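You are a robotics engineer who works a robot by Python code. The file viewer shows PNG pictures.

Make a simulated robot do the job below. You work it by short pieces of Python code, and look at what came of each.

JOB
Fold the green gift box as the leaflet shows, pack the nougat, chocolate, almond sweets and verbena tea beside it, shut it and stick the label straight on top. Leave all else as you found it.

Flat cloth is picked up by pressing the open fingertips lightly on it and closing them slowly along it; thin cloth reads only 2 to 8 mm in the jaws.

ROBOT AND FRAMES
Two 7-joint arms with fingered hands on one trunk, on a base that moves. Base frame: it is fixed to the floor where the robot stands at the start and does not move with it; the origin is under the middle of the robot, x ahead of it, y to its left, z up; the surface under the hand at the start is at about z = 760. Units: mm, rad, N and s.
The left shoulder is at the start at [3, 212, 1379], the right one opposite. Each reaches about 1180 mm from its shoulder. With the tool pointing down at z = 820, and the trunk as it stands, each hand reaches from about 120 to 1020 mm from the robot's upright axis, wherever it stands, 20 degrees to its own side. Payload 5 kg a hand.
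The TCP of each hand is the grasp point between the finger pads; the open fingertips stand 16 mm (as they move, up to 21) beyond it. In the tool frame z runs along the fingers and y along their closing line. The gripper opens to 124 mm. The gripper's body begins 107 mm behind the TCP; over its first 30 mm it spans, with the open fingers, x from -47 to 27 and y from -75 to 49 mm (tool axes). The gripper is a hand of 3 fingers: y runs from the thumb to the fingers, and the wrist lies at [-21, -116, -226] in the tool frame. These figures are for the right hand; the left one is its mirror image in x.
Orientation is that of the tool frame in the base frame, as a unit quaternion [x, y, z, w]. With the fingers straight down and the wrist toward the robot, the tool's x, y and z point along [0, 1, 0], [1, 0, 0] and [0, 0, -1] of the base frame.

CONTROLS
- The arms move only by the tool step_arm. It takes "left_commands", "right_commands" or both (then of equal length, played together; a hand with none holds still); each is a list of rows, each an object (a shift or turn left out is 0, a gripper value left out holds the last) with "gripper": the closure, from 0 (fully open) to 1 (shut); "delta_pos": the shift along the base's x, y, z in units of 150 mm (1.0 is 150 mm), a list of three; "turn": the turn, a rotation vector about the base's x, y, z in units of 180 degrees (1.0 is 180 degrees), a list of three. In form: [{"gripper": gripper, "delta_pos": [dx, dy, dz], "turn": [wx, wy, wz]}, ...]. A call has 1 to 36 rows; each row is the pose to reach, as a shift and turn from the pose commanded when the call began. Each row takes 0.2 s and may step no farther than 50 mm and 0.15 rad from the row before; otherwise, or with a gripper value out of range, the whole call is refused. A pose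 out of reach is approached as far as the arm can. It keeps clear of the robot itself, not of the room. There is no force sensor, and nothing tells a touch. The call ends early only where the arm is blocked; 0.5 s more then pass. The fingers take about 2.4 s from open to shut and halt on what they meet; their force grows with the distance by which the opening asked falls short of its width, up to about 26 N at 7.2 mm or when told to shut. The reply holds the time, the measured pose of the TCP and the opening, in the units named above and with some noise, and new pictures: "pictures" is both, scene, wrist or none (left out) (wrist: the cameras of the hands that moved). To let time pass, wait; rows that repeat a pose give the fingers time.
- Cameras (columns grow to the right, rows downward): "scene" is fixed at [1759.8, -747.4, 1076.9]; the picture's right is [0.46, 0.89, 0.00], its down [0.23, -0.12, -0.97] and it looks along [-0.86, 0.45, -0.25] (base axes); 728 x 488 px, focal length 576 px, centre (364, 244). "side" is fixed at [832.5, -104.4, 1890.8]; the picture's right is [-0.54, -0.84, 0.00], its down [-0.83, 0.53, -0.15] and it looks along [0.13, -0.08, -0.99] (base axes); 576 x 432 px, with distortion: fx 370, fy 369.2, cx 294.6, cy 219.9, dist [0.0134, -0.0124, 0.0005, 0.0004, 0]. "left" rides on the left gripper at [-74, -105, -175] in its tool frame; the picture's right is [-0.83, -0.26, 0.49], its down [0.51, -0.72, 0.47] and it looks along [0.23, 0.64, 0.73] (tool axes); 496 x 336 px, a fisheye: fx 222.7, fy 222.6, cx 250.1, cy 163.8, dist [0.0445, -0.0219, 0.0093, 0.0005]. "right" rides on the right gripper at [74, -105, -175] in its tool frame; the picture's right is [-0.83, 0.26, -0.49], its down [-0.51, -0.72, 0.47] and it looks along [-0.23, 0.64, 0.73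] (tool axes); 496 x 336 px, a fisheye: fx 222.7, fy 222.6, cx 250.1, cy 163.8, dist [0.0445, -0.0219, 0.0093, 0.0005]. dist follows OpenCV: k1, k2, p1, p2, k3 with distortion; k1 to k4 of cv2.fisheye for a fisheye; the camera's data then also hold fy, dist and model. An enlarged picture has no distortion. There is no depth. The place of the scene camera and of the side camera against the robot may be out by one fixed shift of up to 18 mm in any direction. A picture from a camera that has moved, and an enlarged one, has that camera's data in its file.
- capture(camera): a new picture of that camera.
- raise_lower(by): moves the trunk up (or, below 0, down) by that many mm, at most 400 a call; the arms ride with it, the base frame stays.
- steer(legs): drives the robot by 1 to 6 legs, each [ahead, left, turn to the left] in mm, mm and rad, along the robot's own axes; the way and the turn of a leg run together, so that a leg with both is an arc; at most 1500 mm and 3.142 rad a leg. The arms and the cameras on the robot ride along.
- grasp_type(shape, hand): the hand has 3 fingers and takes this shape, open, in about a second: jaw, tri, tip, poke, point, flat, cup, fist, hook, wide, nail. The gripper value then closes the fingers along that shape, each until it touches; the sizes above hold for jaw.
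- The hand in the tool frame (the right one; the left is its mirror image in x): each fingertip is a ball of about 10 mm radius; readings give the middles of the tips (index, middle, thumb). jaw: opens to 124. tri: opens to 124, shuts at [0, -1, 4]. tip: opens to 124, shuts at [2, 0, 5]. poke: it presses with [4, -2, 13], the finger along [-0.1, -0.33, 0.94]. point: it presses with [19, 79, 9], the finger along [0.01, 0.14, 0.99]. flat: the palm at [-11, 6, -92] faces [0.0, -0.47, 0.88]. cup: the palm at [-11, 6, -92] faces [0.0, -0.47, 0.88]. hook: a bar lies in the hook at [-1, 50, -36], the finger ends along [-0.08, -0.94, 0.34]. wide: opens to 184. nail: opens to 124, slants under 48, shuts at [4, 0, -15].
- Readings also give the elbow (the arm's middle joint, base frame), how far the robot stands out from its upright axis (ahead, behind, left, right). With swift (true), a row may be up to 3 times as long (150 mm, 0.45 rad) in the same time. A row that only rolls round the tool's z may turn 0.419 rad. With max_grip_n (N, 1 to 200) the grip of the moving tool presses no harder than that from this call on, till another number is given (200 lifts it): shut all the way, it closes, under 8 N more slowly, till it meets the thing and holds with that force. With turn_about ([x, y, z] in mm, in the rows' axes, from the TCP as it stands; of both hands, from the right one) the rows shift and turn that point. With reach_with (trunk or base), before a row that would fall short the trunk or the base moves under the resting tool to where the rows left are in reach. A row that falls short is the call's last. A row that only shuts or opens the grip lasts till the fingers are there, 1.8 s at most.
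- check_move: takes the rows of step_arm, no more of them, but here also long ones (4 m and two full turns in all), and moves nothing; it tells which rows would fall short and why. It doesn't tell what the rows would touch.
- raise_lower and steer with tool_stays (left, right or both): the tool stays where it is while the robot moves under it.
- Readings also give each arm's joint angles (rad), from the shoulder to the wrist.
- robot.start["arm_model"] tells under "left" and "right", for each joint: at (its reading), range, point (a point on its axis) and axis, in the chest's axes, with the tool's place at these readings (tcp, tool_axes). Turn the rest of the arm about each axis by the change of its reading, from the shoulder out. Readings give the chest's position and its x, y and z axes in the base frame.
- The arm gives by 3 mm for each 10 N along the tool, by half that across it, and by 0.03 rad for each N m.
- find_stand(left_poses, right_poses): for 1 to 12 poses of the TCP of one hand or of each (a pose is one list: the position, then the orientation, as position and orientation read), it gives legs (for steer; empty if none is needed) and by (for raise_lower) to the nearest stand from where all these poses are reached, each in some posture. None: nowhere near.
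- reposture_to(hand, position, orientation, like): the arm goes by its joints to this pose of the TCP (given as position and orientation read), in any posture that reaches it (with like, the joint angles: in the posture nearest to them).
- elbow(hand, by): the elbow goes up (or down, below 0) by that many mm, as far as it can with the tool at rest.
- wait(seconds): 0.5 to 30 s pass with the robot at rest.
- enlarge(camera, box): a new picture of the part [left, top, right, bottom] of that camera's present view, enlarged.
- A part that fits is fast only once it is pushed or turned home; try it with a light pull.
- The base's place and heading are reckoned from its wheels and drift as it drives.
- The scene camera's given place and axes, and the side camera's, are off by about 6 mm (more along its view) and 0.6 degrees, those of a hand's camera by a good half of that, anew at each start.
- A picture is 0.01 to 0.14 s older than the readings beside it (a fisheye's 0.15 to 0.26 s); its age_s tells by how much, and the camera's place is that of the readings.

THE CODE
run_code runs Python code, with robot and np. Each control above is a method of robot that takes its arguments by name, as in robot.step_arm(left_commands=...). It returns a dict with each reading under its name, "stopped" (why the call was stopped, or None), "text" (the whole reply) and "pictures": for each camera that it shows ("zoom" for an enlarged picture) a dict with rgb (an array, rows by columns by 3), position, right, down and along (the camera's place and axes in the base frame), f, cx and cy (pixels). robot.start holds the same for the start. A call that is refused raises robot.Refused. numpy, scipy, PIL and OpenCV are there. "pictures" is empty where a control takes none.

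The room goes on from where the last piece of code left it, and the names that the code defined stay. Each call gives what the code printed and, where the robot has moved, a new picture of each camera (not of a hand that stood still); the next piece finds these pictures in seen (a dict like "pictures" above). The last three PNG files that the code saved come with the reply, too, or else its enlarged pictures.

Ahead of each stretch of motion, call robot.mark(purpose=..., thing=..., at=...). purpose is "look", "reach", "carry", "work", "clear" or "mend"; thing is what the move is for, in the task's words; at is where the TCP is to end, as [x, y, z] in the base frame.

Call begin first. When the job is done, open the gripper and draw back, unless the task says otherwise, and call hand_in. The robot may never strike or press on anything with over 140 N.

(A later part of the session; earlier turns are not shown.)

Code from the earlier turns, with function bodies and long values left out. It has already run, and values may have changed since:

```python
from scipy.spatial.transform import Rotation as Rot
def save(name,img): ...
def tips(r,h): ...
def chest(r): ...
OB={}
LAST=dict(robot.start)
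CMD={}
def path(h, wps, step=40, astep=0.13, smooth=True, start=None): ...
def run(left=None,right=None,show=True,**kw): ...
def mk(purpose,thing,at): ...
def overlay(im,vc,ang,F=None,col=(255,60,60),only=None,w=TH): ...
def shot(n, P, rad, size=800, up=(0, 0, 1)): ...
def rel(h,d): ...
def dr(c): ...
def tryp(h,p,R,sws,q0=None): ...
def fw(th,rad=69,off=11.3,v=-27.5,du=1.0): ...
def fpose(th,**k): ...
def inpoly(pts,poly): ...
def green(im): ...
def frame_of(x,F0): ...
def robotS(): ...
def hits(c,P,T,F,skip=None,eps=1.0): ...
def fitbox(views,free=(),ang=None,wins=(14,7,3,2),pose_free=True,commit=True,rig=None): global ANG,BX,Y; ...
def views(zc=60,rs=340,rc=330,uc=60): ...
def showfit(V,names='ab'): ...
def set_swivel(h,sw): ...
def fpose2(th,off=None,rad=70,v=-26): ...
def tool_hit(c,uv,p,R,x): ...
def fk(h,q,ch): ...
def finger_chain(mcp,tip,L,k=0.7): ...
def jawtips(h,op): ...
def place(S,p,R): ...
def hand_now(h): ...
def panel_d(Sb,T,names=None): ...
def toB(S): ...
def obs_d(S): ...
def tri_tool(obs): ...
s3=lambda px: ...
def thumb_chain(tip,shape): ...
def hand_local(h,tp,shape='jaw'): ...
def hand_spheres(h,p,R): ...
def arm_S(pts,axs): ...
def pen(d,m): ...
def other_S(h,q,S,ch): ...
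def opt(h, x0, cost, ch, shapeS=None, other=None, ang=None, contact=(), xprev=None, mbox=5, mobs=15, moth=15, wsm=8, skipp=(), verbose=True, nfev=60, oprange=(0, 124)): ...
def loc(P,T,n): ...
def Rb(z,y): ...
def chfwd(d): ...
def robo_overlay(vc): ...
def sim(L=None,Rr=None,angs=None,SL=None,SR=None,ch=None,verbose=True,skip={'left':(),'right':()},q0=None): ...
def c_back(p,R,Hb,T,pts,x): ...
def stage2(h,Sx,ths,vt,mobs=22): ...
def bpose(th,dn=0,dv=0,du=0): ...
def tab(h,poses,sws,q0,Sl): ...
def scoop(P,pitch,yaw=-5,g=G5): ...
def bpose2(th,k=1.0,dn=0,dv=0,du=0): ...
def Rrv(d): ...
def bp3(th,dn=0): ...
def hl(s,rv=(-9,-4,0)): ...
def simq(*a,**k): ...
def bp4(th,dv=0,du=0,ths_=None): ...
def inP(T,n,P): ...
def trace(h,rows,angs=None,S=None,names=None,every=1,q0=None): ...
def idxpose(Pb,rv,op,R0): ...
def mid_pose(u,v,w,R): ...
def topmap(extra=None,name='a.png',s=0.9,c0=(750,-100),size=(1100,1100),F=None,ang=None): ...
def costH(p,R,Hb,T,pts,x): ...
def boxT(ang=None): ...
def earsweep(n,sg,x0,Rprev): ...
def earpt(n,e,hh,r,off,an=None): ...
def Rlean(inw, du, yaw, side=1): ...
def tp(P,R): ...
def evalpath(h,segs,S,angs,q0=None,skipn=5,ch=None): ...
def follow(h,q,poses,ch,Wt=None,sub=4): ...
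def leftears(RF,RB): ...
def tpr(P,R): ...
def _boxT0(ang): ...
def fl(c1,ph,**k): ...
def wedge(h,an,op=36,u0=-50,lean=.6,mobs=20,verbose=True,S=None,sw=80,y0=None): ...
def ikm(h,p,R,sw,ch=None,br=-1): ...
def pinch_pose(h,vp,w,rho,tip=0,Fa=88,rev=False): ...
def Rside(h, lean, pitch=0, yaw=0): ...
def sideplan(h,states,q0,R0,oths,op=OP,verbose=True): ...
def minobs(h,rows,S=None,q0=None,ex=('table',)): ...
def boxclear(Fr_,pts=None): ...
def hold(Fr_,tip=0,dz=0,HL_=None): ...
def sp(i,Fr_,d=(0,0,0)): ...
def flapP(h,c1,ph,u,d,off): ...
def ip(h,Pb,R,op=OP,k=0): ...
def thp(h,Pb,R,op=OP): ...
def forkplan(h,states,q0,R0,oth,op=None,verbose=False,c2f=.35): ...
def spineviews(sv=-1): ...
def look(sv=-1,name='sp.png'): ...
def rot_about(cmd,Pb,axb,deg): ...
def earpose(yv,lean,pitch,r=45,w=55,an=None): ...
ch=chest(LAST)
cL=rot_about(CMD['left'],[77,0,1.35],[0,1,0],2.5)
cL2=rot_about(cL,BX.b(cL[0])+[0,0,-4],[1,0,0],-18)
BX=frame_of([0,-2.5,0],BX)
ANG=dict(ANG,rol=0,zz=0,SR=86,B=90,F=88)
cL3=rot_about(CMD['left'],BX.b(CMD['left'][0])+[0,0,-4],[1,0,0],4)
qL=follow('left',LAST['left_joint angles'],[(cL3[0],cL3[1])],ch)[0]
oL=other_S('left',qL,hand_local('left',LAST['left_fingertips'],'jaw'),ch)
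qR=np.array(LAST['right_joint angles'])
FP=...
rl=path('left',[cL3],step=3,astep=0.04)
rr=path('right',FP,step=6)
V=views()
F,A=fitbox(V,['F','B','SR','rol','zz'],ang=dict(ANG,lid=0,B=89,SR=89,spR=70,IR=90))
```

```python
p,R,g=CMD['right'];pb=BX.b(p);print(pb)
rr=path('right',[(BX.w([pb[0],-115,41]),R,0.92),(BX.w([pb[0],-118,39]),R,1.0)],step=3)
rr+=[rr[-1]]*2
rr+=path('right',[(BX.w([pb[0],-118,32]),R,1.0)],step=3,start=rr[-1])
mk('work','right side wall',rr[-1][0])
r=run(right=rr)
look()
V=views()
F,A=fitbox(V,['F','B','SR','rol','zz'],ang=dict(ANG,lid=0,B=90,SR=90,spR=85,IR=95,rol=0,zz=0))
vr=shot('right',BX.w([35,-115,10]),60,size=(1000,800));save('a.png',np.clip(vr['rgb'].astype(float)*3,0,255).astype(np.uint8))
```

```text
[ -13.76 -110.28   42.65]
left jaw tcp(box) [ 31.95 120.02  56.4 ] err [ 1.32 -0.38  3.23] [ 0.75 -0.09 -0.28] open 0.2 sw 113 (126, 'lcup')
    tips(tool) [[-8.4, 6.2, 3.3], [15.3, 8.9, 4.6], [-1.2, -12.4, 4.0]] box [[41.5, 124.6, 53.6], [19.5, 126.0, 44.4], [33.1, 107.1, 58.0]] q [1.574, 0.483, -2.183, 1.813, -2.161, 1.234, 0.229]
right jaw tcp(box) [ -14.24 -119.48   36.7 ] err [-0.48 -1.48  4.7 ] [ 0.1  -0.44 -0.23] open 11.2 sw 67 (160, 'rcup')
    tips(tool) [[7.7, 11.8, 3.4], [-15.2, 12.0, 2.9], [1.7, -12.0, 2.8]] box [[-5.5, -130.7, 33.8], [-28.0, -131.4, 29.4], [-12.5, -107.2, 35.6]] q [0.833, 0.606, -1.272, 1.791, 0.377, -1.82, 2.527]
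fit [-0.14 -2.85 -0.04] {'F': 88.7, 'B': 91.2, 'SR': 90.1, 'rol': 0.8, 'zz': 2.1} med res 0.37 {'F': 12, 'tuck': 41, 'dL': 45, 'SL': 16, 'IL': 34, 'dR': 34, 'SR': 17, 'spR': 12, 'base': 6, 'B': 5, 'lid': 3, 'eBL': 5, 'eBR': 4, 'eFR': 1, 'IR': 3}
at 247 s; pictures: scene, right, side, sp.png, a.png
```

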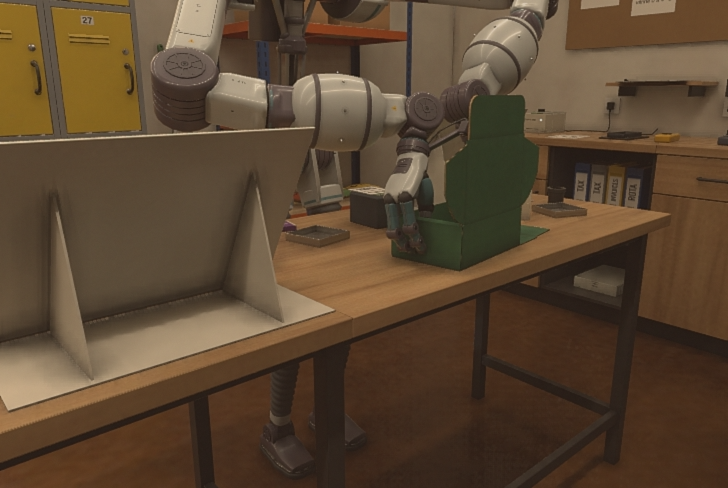

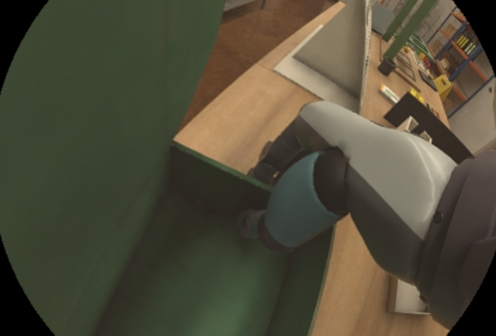

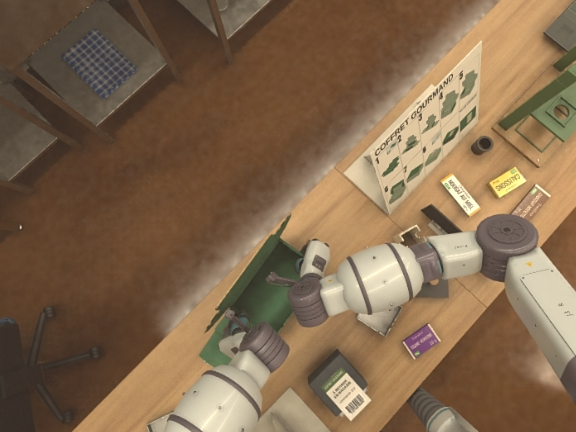

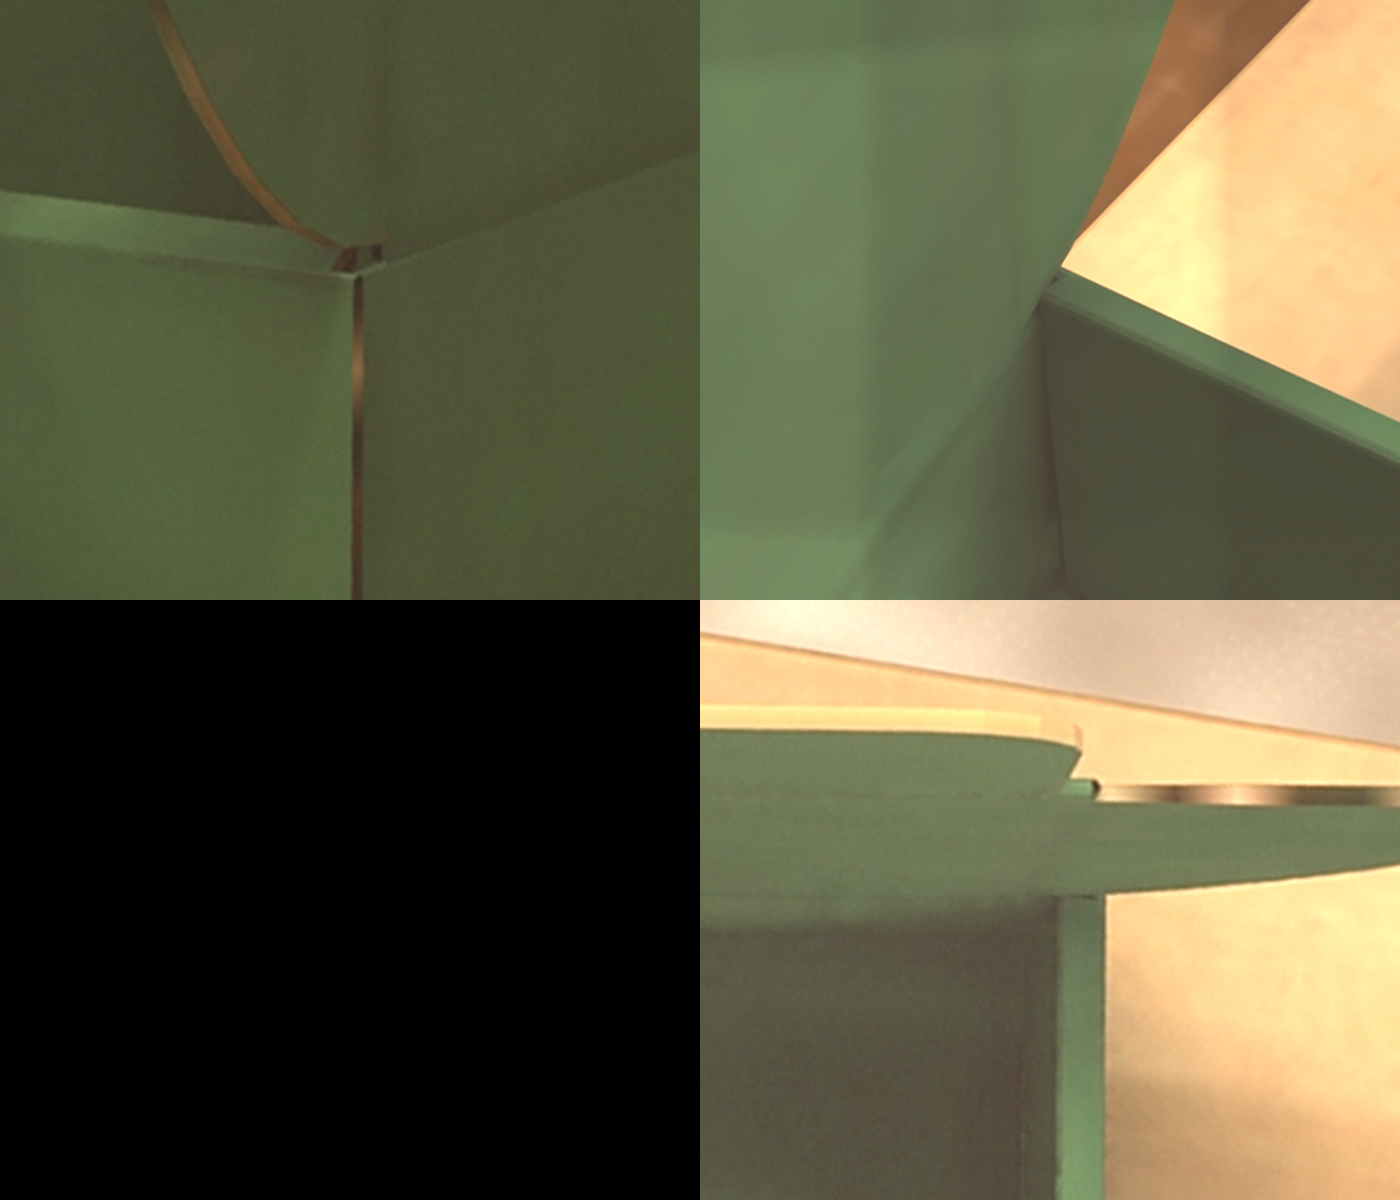

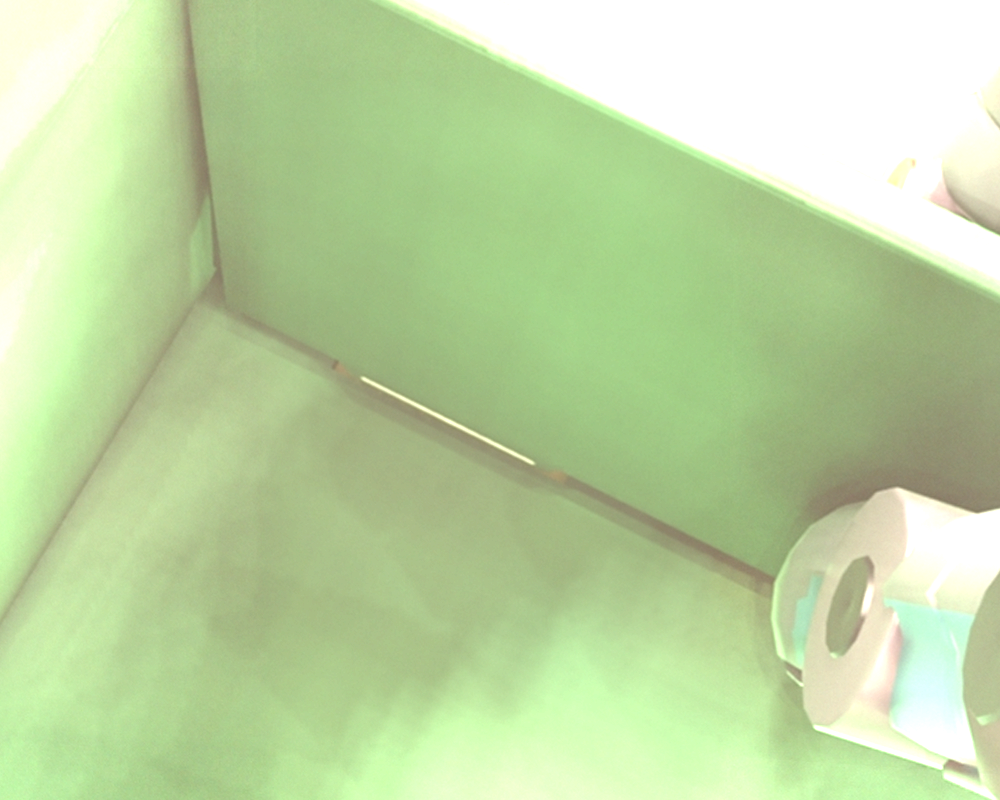

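```python
def tabview(h='right',sv=-1,u=40,name='a.png',gain=2.2):
    vr=shot(h,BX.w([u,sv*115,4]),32,size=(900,600));s=shot('scene',BX.w([60,sv*120,82]),28,size=(900,600))
    save(name,np.vstack([np.clip(vr['rgb'].astype(float)*gain,0,255),np.clip(s['rgb'].astype(float)*2,0,255)]).astype(np.uint8))
ANG=dict(ANG,spR=58,IR=122)
tabview(name='a.png')
p,R,g=CMD['right']
rr=path('right',[(p+[0,0,-9],R,1.0)],step=3)
mk('work','right side wall',rr[-1][0])
r=run(right=rr)
tabview(name='b.png')
```

```text
left jaw tcp(box) [ 31.53 122.76  56.8 ] err [ 0.84 -0.51  3.63] [ 0.73 -0.19 -0.26] open 0.2 sw 113 (124, 'lstand')
    tips(tool) [[-8.4, 6.2, 3.3], [15.3, 8.9, 4.6], [-1.2, -12.4, 4.0]] box [[41.1, 127.4, 54.0], [19.0, 128.7, 44.8], [32.6, 109.8, 58.5]] q [1.573, 0.483, -2.183, 1.81, -2.161, 1.232, 0.227]
right jaw tcp(box) [ -14.27 -116.97   35.6 ] err [-0.72 -1.81 12.6 ] [ 0.15 -0.79 -0.24] open 11.2 sw 67 (159, 'rcup')
    tips(tool) [[9.1, 12.0, 3.0], [-15.2, 12.0, 2.9], [1.7, -12.0, 2.8]] box [[-4.2, -128.4, 33.5], [-28.0, -128.9, 28.2], [-12.5, -104.7, 34.5]] q [0.829, 0.604, -1.271, 1.789, 0.372, -1.817, 2.527]
at 248 s; pictures: scene, side, a.png, b.png
```

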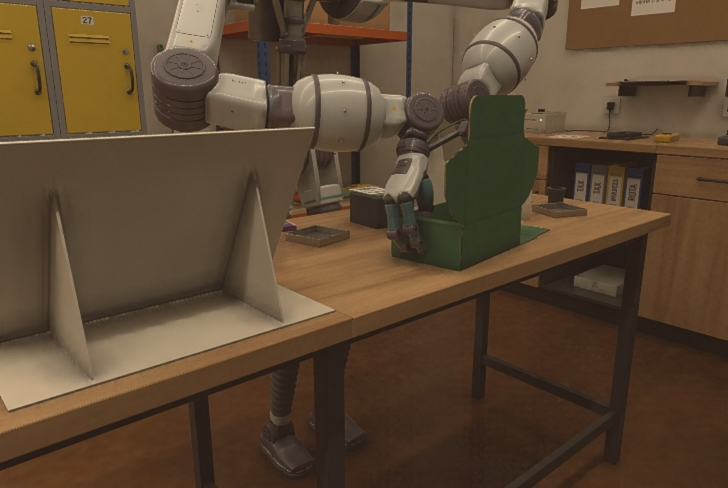

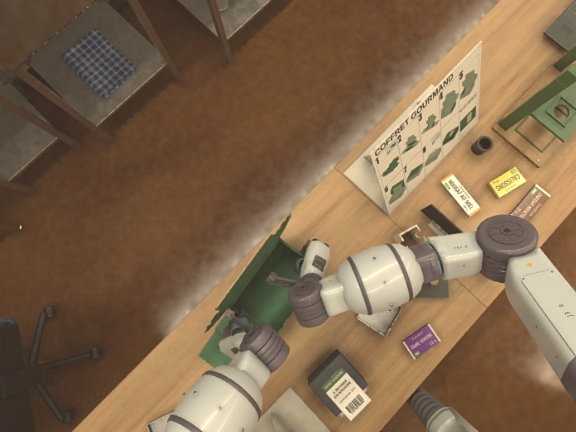

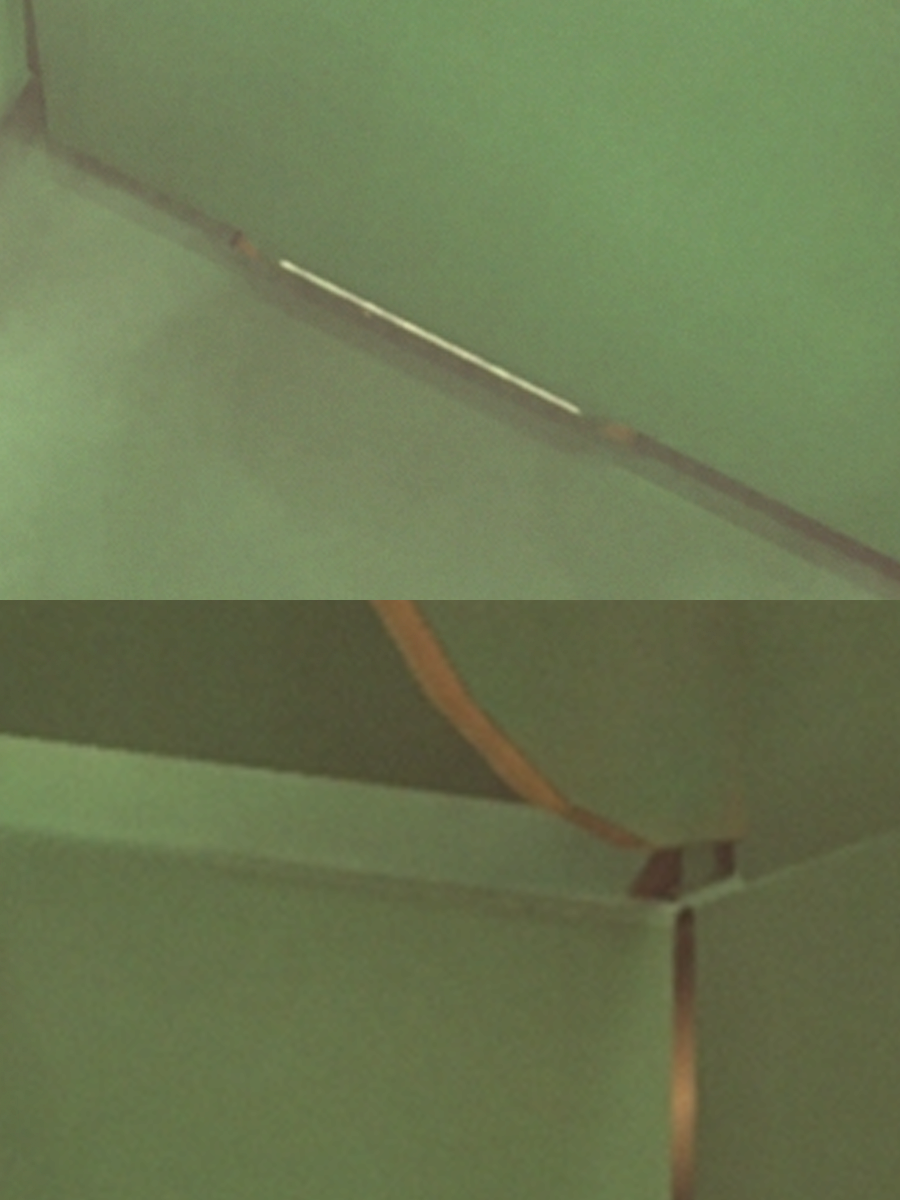

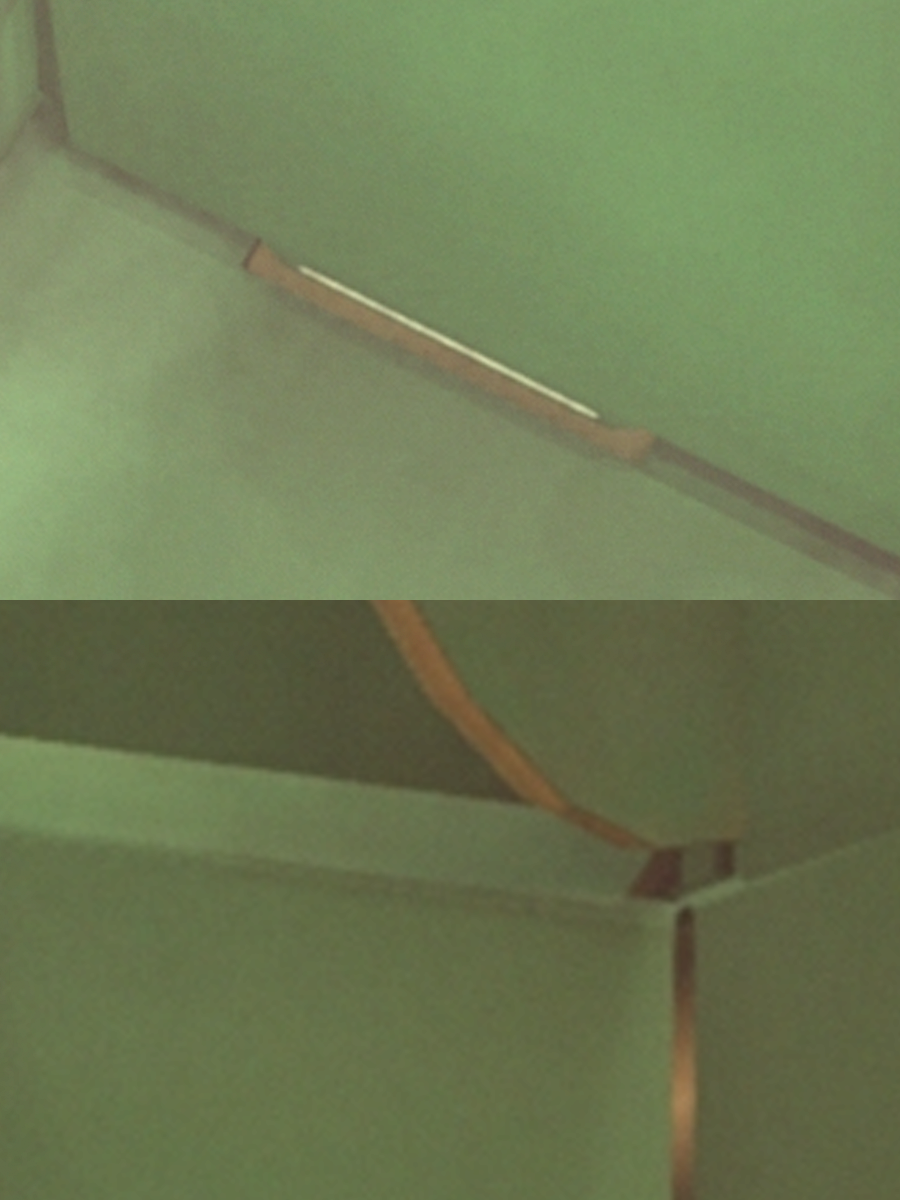

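```python
ANG=dict(ANG,rol=0,zz=0,B=90,F=88,SR=90,spR=58,IR=122,eBR=90,eFR=90)
ch=chest(LAST);qR=np.array(LAST['right_joint angles']);qL=np.array(LAST['left_joint angles'])
print(hand_local('left',jawtips('left',0)).round())
pR,RR,_=CMD['right'];print(BX.R.T@RR)
def rpose(lean,pitch,Pb=(-14,-118,36)):
    z=np.array([np.sin(np.radians(pitch)),np.sin(np.radians(lean)),0]);z[2]=-np.sqrt(1-z@z)
    R=Rb(z,[0,-1,0]);return [BX.w(Pb)-R@[0,0,4.],R,1-10/124]
for lean,pitch in((6,12),(20,12),(20,30),(30,25),(10,35)):
    c=rpose(lean,pitch,(-14,-118,36));rows=path('right',[c]);q=follow('right',qR,[(a[0],a[1]) for a in rows],ch)[-1]
    oR=other_S('right',q,hand_local('right',jawtips('right',10)),ch);od=obs_d(oR[23:]);j=np.unravel_index(np.argmin(od),od.shape)
    print('RIGHT',lean,pitch,q,list(OB)[j[0]],od[j].round(),'wrist',BX.b(fk('right',q,ch)[2][5]).round())
    for k in(0,16):
        def cost(p,R,Hb,T,pts,x):
            return np.r_[(Hb[k,:3]-[38,-116,98])*[.3,2,3],Rot.from_matrix(R@CMD['left'][1].T).as_rotvec()*12]
        x,p,R,Hb=opt('left',np.r_[qL,.1],cost,ch,other=oR,contact=[(i,-2) for i in (0,1,2,8,9,10,16,17,18)],mbox=8,mobs=25,moth=30,wsm=3,oprange=(0,40))
        print('     k',k,'op',round(x[7]*100),Hb[[0,8,16],:3].round().tolist(),'z',BX.R.T@R[:,2],'y',BX.R.T@R[:,1])
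```

```text
[[  -8.   10.    4.   10.]
 [  -8.   15.   -3.   10.]
 [  -9.   21.  -11.   12.]
 [ -10.   27.  -26.   10.]
 [ -11.   32.  -40.   13.]
 [ -12.   34.  -59.   12.]
 [ -14.   35.  -79.   12.]
 [ -15.   36.  -98.   14.]
 [  16.   10.    5.   10.]
 [  16.   18.   -1.   10.]
 [  16.   26.   -6.   12.]
 [  16.   36.  -22.   10.]
 [  16.   45.  -37.   13.]
 [  15.   44.  -57.   12.]
 [  15.   42.  -78.   12.]
 [  15.   41.  -98.   14.]
 [   0.  -10.    3.   10.]
 [  -1.  -15.   -8.   10.]
 [  -2.  -20.  -20.   13.]
 [  -4.  -26.  -39.   12.]
 [  -6.  -31.  -58.   14.]
 [  -9.  -34.  -83.   19.]
 [ -12.  -36. -105.   19.]
 [ -10.   20. -103.   20.]
 [  12.   20. -103.   20.]
 [  -7.   -8. -116.   20.]
 [  16.   -8. -116.   20.]
 [  -2.  -34. -131.   21.]
 [  21.  -34. -131.   21.]
 [   8.  -58. -147.   21.]
 [  30.  -58. -147.   21.]
 [  21.  -72. -166.   38.]
 [ -75. -114. -186.   20.]
 [ -55. -102. -179.    8.]
 [ -35.  -91. -173.    8.]
 [ -18.  -81. -169.   10.]]
[[ 0.98  0.05  0.2 ]
 [ 0.02 -0.99  0.11]
 [ 0.2  -0.1  -0.97]]
RIGHT 6 12 [ 0.83  0.6  -1.26  1.79  0.39 -1.84  2.53] table 20.0 wrist [-85. -27. 267.]
   q [ 1.11  0.54 -1.7   1.66 -2.74  0.38  0.41 -0.  ] sw 86 | box -4 s9 IR | obs 60 s42 lstand | oth 29 wrist [-58.  96. 219.]
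     k 0 op 0 [[57.0, -110.0, 100.0], [35.0, -116.0, 93.0], [44.0, -112.0, 117.0]] z [ 0.24 -0.97 -0.03] y [ 0.26  0.09 -0.96]
   q [ 1.13  0.52 -1.75  1.63 -2.72  0.43  0.44  0.25] sw 88 | box -4 s8 IR | obs 10 s12 table | oth 29 wrist [-59.  88. 205.]
     k 16 op 25 [[61.0, -102.0, 57.0], [38.0, -108.0, 50.0], [43.0, -110.0, 98.0]] z [ 0.27 -0.96 -0.1 ] y [ 0.21  0.16 -0.96]
RIGHT 20 12 [ 0.78  0.7  -1.17  1.83  0.53 -1.61  2.47] table 17.0 wrist [-91. -88. 280.]
   q [ 1.49  0.38 -2.08  1.71 -2.51  0.61  0.55 -0.  ] sw 107 | box -4 s8 spR | obs 64 s12 table | oth 30 wrist [-59.  40. 283.]
     k 0 op 0 [[54.0, -114.0, 101.0], [32.0, -117.0, 93.0], [42.0, -121.0, 116.0]] z [ 0.25 -0.9  -0.35] y [ 0.23  0.4  -0.89]
   q [ 1.3   0.45 -1.98  1.9  -2.57  0.65  1.07  0.36] sw 95 | box -2 s0 F | obs 33 s47 lstand | oth 29 wrist [-166.   52.  255.]
     k 16 op 36 [[-88.0, -102.0, 44.0], [-108.0, -114.0, 48.0], [-78.0, -115.0, 98.0]] z [ 0.42 -0.85 -0.31] y [-0.31  0.19 -0.93]
RIGHT 20 30 [ 0.7   0.78 -1.24  1.94  0.17 -1.41  2.71] table 12.0 wrist [-168.  -88.  241.]
   q [ 1.48  0.4  -2.04  1.74 -2.49  0.69 -0.02  0.22] sw 104 | box -3 s8 IR | obs 68 s10 table | oth 30 wrist [-65.  37. 295.]
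     k 0 op 22 [[38.0, -114.0, 98.0], [19.0, -107.0, 85.0], [7.0, -127.0, 123.0]] z [-0.01 -0.86 -0.51] y [ 0.6   0.4  -0.69]
   q [ 1.43  0.37 -2.    1.67 -2.37  0.82  0.28  0.34] sw 102 | box 8 s4 B | obs 31 s10 table | oth 30 wrist [-58.  20. 280.]
     k 16 op 34 [[57.0, -86.0, 58.0], [35.0, -88.0, 49.0], [36.0, -116.0, 98.0]] z [ 0.23 -0.82 -0.52] y [ 0.25  0.57 -0.78]
RIGHT 30 25 [ 0.68  0.83 -1.17  1.93  0.35 -1.22  2.59] table 11.0 wrist [-158. -132.  250.]
   q [ 1.56  0.28 -2.1   1.7  -2.31  0.9  -0.01 -0.  ] sw 109 | box -2 s8 spR | obs 74 s10 table | oth 30 wrist [-68. -12. 316.]
     k 0 op 0 [[40.0, -115.0, 98.0], [20.0, -107.0, 87.0], [22.0, -123.0, 107.0]] z [ 0.06 -0.73 -0.68] y [ 0.55  0.6  -0.59]
   q [ 1.46  0.31 -1.97  1.65 -2.25  1.01  0.17  0.14] sw 101 | box 14 s32 tuck | obs 54 s10 table | oth 30 wrist [-58. -20. 308.]
     k 16 op 14 [[54.0, -94.0, 77.0], [32.0, -94.0, 69.0], [38.0, -116.0, 98.0]] z [ 0.22 -0.72 -0.66] y [ 0.26  0.69 -0.67]
RIGHT 10 35 [ 0.72  0.71 -1.31  1.92  0.02 -1.59  2.8 ] table 14.0 wrist [-175.  -44.  224.]
   q [ 1.4   0.49 -2.    1.73 -2.65  0.46  0.    0.4 ] sw 102 | box -3 s8 IR | obs 63 s12 table | oth 30 wrist [-59.  80. 267.]
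     k 0 op 40 [[35.0, -114.0, 98.0], [17.0, -107.0, 84.0], [-8.0, -122.0, 138.0]] z [-0.09 -0.94 -0.34] y [ 0.63  0.21 -0.75]
   q [ 1.3   0.45 -1.89  1.67 -2.52  0.65  0.29  0.38] sw 95 | box 8 s4 B | obs 17 s12 table | oth 30 wrist [-58.  56. 247.]
     k 16 op 38 [[57.0, -94.0, 50.0], [35.0, -96.0, 41.0], [34.0, -116.0, 98.0]] z [ 0.22 -0.91 -0.35] y [ 0.26  0.4  -0.88]
at 248 s; pictures: none, as the robot has not moved
```

```python
res={}
for lean,pitch in((6,12),(13,12),(13,22),(13,32)):
    c=rpose(lean,pitch,(-14,-118,36));rows=path('right',[c]);q=follow('right',qR,[(a[0],a[1]) for a in rows],ch)[-1]
    oR=other_S('right',q,hand_local('right',jawtips('right',10)),ch)
    print('RIGHT',lean,pitch,q,'wrist',BX.b(fk('right',q,ch)[2][5]).round(),'cam',toB(oR)[-4].round())
    def cost(p,R,Hb,T,pts,x):
        zb=BX.R.T@R[:,2]
        return np.r_[(Hb[8,:3]-[32,-119,95])*[.3,2,3],(Hb[0,2]-Hb[8,2]-3)*.5,(zb[2]+.6)*25,Rot.from_matrix(R@CMD['left'][1].T).as_rotvec()*6]
    x,p,R,Hb=opt('left',np.r_[qL,0],cost,ch,other=oR,contact=[(i,-6) for i in (0,1,2,8,9,10)],mbox=8,mobs=25,moth=28,wsm=2,oprange=(0,0))
    print('     ',Hb[[0,8,9,10,16],:3].round().tolist(),'z',BX.R.T@R[:,2],'y',BX.R.T@R[:,1])
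    res[lean,pitch]=(c,p,R)
```

```text
RIGHT 6 12 [ 0.83  0.6  -1.26  1.79  0.39 -1.84  2.53] wrist [-85. -27. 267.] cam [ 17. -24. 248.  20.]
   q [ 1.13  0.54 -1.72  1.66 -2.74  0.38  0.38 -0.  ] sw 87 | box -6 s9 spR | obs 64 s45 lstand | oth 28 wrist [-57.  94. 222.]
      [[55.0, -113.0, 103.0], [33.0, -118.0, 95.0], [34.0, -112.0, 87.0], [35.0, -105.0, 80.0], [42.0, -115.0, 119.0]] z [ 0.21 -0.98 -0.04] y [ 0.28  0.1  -0.95]
RIGHT 13 12 [ 0.81  0.65 -1.21  1.82  0.45 -1.73  2.51] wrist [-88. -57. 275.] cam [ 14. -50. 258.  20.]
   q [ 1.37  0.46 -1.98  1.7  -2.68  0.5   0.51 -0.  ] sw 100 | box 8 s4 lid | obs 59 s12 table | oth 28 wrist [-57.  67. 258.]
      [[54.0, -115.0, 104.0], [32.0, -119.0, 95.0], [34.0, -111.0, 89.0], [35.0, -103.0, 82.0], [41.0, -120.0, 119.0]] z [ 0.2  -0.96 -0.21] y [ 0.3   0.27 -0.92]
RIGHT 13 22 [ 0.77  0.69 -1.25  1.88  0.29 -1.63  2.62] wrist [-130.  -57.  258.] cam [-26. -50. 259.  20.]
   q [ 1.33  0.48 -1.9   1.7  -2.56  0.53  0.22 -0.  ] sw 97 | box 14 s23 lid | obs 62 s12 table | oth 28 wrist [-52.  65. 265.]
      [[49.0, -118.0, 105.0], [27.0, -119.0, 95.0], [30.0, -111.0, 89.0], [32.0, -103.0, 83.0], [34.0, -123.0, 119.0]] z [ 0.12 -0.96 -0.27] y [ 0.37  0.29 -0.88]
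RIGHT 13 32 [ 0.72  0.72 -1.29  1.92  0.1  -1.55  2.75] wrist [-168.  -57.  234.] cam [-66. -50. 254.  20.]
   q [ 1.22  0.57 -1.92  1.82 -1.23  0.18  0.37 -0.  ] sw 95 | box 11 s16 F | obs 33 s46 lstand | oth 24 wrist [-121.  113.  220.]
      [[-116.0, -103.0, 69.0], [-124.0, -114.0, 89.0], [-133.0, -112.0, 86.0], [-143.0, -109.0, 84.0], [-103.0, -100.0, 85.0]] z [ 0.44 -0.84 -0.3 ] y [-0.84 -0.28 -0.46]
at 248 s; pictures: none, as the robot has not moved
```

```python
p,R,g=CMD['right'];pb=BX.b(p);print(pb)
W=[(BX.w([-14,-117,35]),R,1-16/124),(BX.w([-13,-117,44]),R,1-22/124),(BX.w([-9,-118,90]),R,1-20/124),(BX.w([-6,-121,108]),R,1-8/124),(BX.w([-5,-125,109]),R,1.0)]
rr=path('right',W,step=16)
sim(None,rr)
mk('work','right side wall',BX.w([-5,-125,96]))
r=run(right=rr)
tabview(name='a.png')
look()
```

```text
[ -13.55 -115.16   23.  ]
left obs (51, 0, 8, 'table') box (-6, 0, 18, 'eBL') ikerr 0.0 lim 0.38 |q6|min 1.22 sw end 113 q [ 1.57  0.49 -2.18  1.81 -2.16  1.22  0.23]
right obs (30, 0, 8, 'table') box (-2, 0, 0, 'SR') ikerr 0.0 lim 0.08 |q6|min 1.81 sw end 67 q [ 0.9   0.63 -1.22  1.87  0.45 -1.92  2.48]
between 34 at 3 of 7
left jaw tcp(box) [ 33.34 118.46  56.3 ] err [ 2.65 -4.81  3.13] [-0.32 -0.12 -0.4 ] open 0.2 sw 112 (125, 'lstand')
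    tips(tool) [[-9.1, 4.8, 3.7], [15.7, 5.6, 2.6], [-2.7, -10.9, 4.1]] box [[43.5, 121.6, 53.8], [19.6, 122.0, 47.2], [36.0, 106.9, 57.9]] q [1.576, 0.489, -2.178, 1.82, -2.169, 1.22, 0.236]
right jaw tcp(box) [  -3.31 -121.87  109.2 ] err [1.69 3.13 0.2 ] [-0.84 -0.4  -0.09] open 14.3 sw 67 (196, 'div')
    tips(tool) [[8.3, 10.7, 3.3], [-15.3, 14.1, 4.4], [0.7, -14.8, 1.4]] box [[6.0, -132.0, 106.8], [-16.7, -135.9, 100.5], [-3.0, -107.0, 109.2]] q [0.906, 0.628, -1.232, 1.883, 0.44, -1.937, 2.496]
at 250 s; pictures: scene, right, left, side, a.png, sp.png
```

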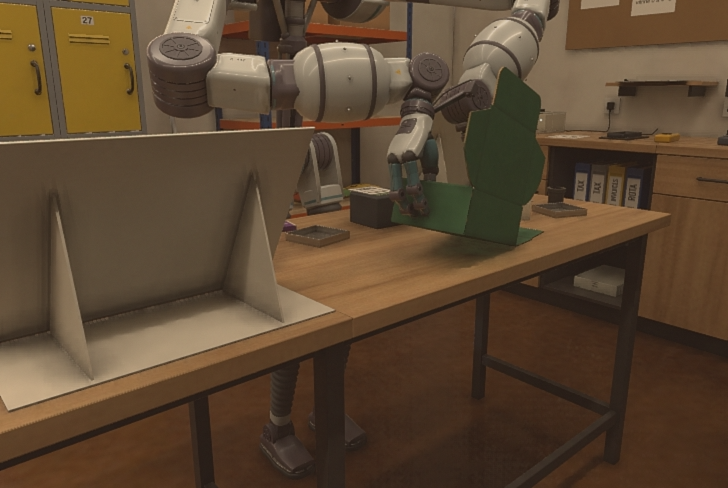

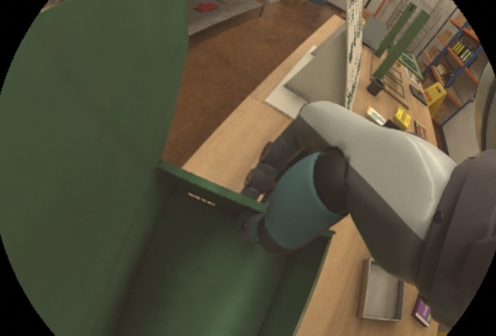

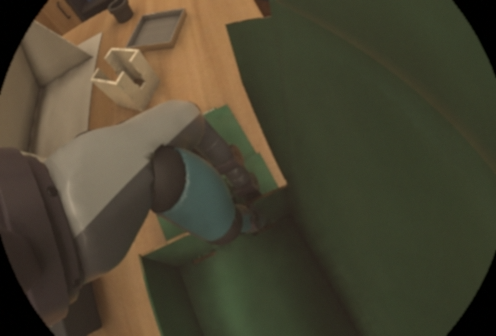

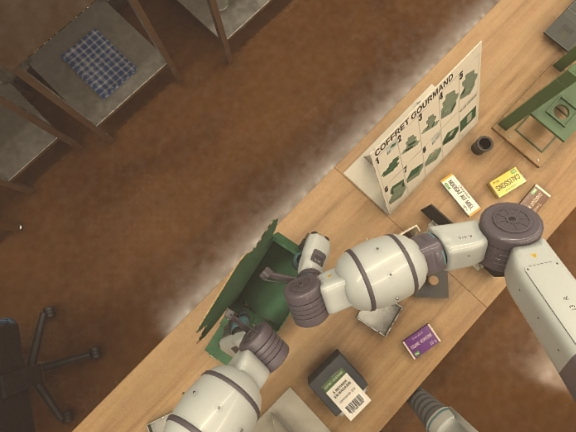

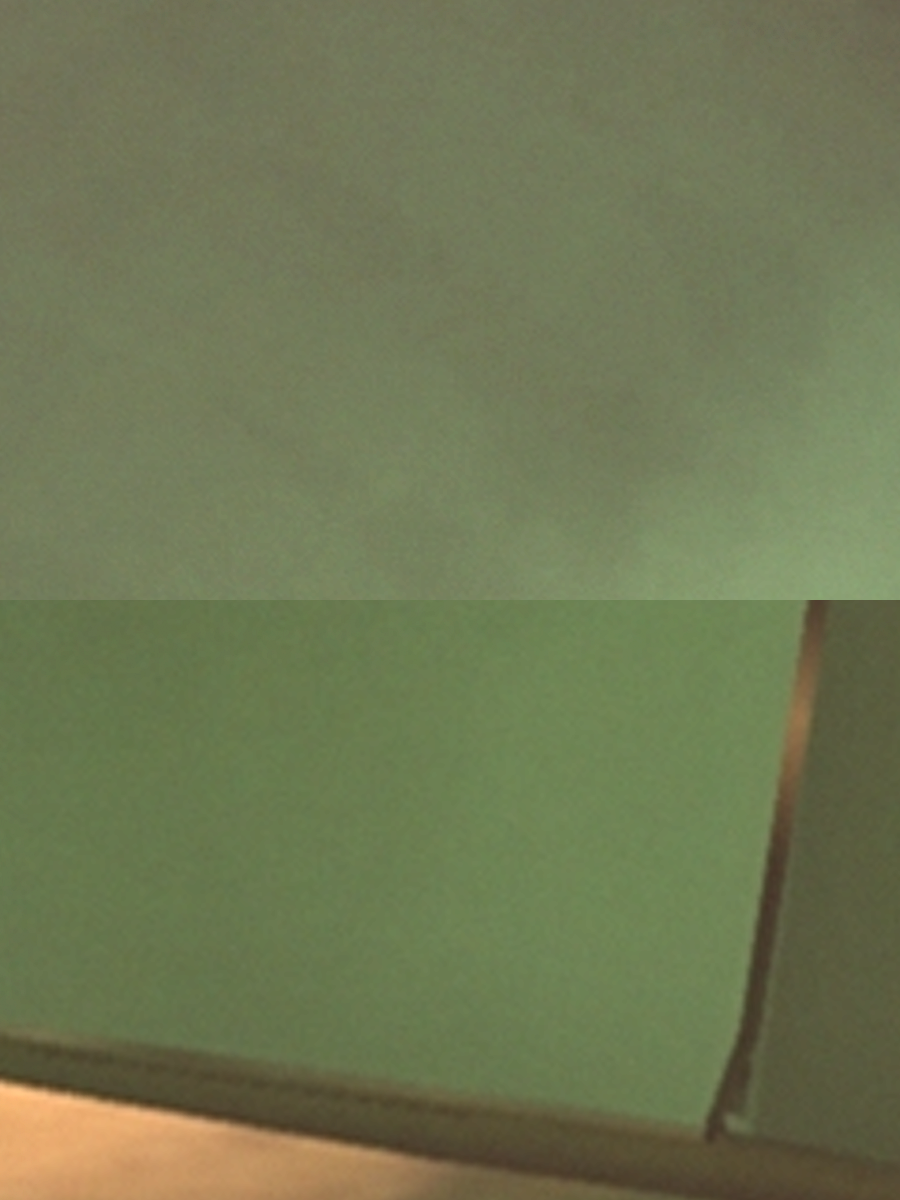

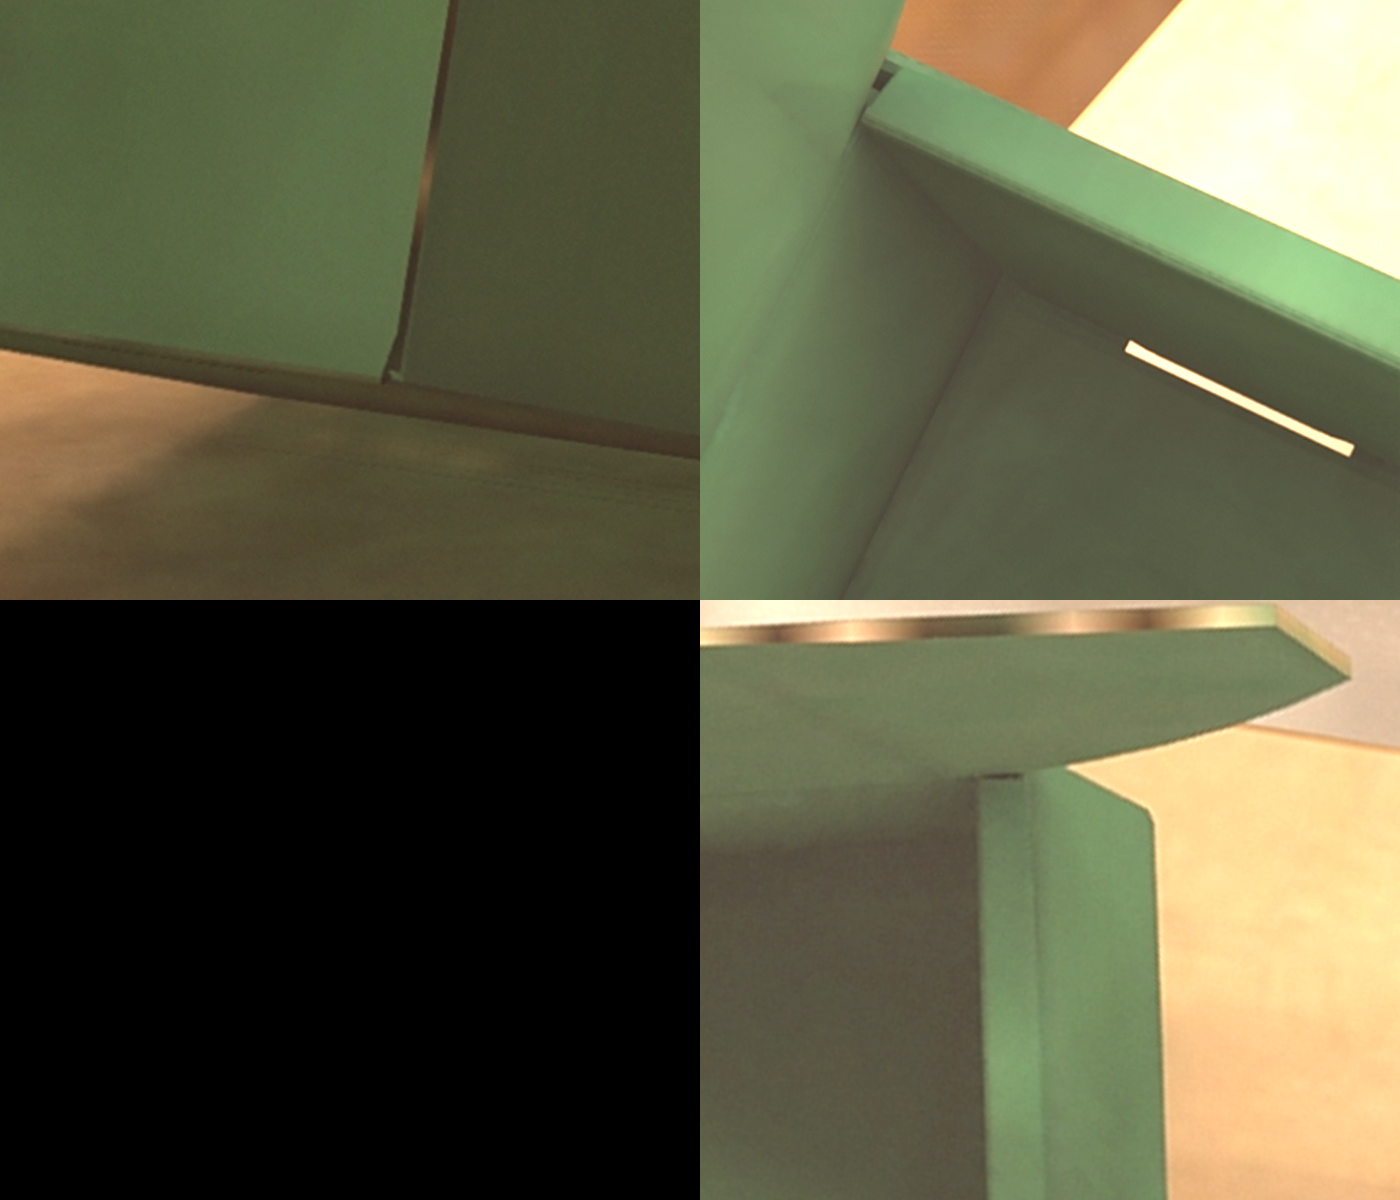

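```python
V=views()
F,A=fitbox(V,['rol','zz','pit','B','SL'],ang=dict(ANG,rol=17,zz=38,SL=17),commit=False)
save('a.png',overlay(V[1]['rgb'].copy(),V[1],A,F))
T=boxT(A);Pt=(F.b(tips(LAST,'right'))-T['base'][1])@T['base'][0];print(Pt)
```

```text
fit [  4.87 -16.79   1.94] {'rol': 16.6, 'zz': 38.6, 'pit': -1.6, 'B': 91.3, 'SL': 15.4} med res 0.46 {'base': 15, 'F': 24, 'lid': 8, 'tuck': 46, 'dL': 34, 'SL': 13, 'IL': 32, 'dR': 40, 'SR': 39, 'eBL': 3, 'eFR': 4, 'spR': 11, 'IR': 14}
[[  -4.23 -129.83   32.44]
 [ -26.83 -130.92   24.84]
 [ -12.5  -106.24   41.73]]
at 250 s; pictures: a.png
```

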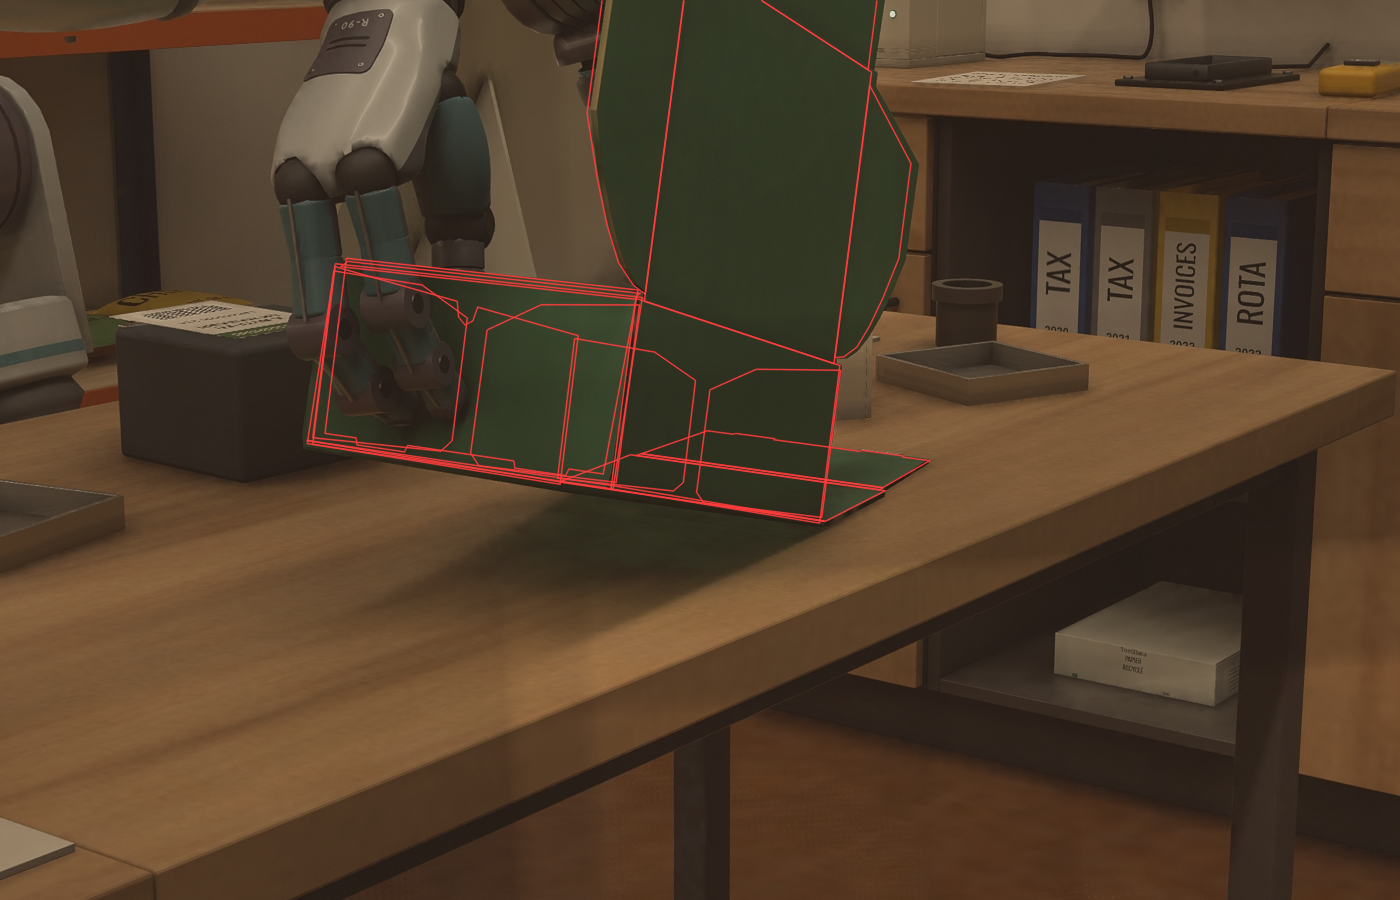

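```python
p,R,g=CMD['right']
rr=path('right',[(BX.w([-9,-122,72]),R,1.0),(BX.w([-14,-117,32]),R,1.0)],step=14)
mk('mend','green gift box',rr[-1][0])
r=run(right=rr)
V=views()
F,A=fitbox(V,['rol','zz','B','F'],ang=dict(ANG,rol=0,zz=0))
tabview(name='a.png')
```

```text
left jaw tcp(box) [ 32.11 122.31  56.7 ] err [ 1.41 -0.96  3.53] [ 0.68  0.02 -0.43] open 0.2 sw 113 (125, 'lstand')
    tips(tool) [[-9.8, 4.1, 3.6], [16.2, 8.3, 3.4], [-1.7, -13.5, 3.7]] box [[42.9, 124.9, 54.8], [18.3, 128.2, 45.8], [33.5, 108.5, 59.2]] q [1.571, 0.483, -2.183, 1.812, -2.159, 1.227, 0.223]
right jaw tcp(box) [ -14.52 -118.92   37.4 ] err [-0.52 -1.92  5.4 ] [ 0.28 -0.7  -0.22] open 12.3 sw 67 (159, 'rcup')
    tips(tool) [[8.5, 13.1, 4.2], [-15.3, 13.0, 4.6], [1.1, -11.6, 1.5]] box [[-4.8, -131.3, 33.8], [-27.9, -131.6, 28.3], [-13.6, -107.2, 37.4]] q [0.826, 0.609, -1.262, 1.796, 0.374, -1.82, 2.522]
fit [ 0.63 -1.62  0.17] {'rol': -0.2, 'zz': 0.5, 'B': 91.1, 'F': 88.6} med res 0.43 {'F': 13, 'lid': 5, 'tuck': 41, 'dL': 48, 'SL': 16, 'IL': 33, 'dR': 43, 'SR': 13, 'spR': 12, 'base': 4, 'eBL': 4, 'eBR': 5, 'eFR': 2, 'IR': 3}
at 252 s; pictures: scene, right, side, a.png
```

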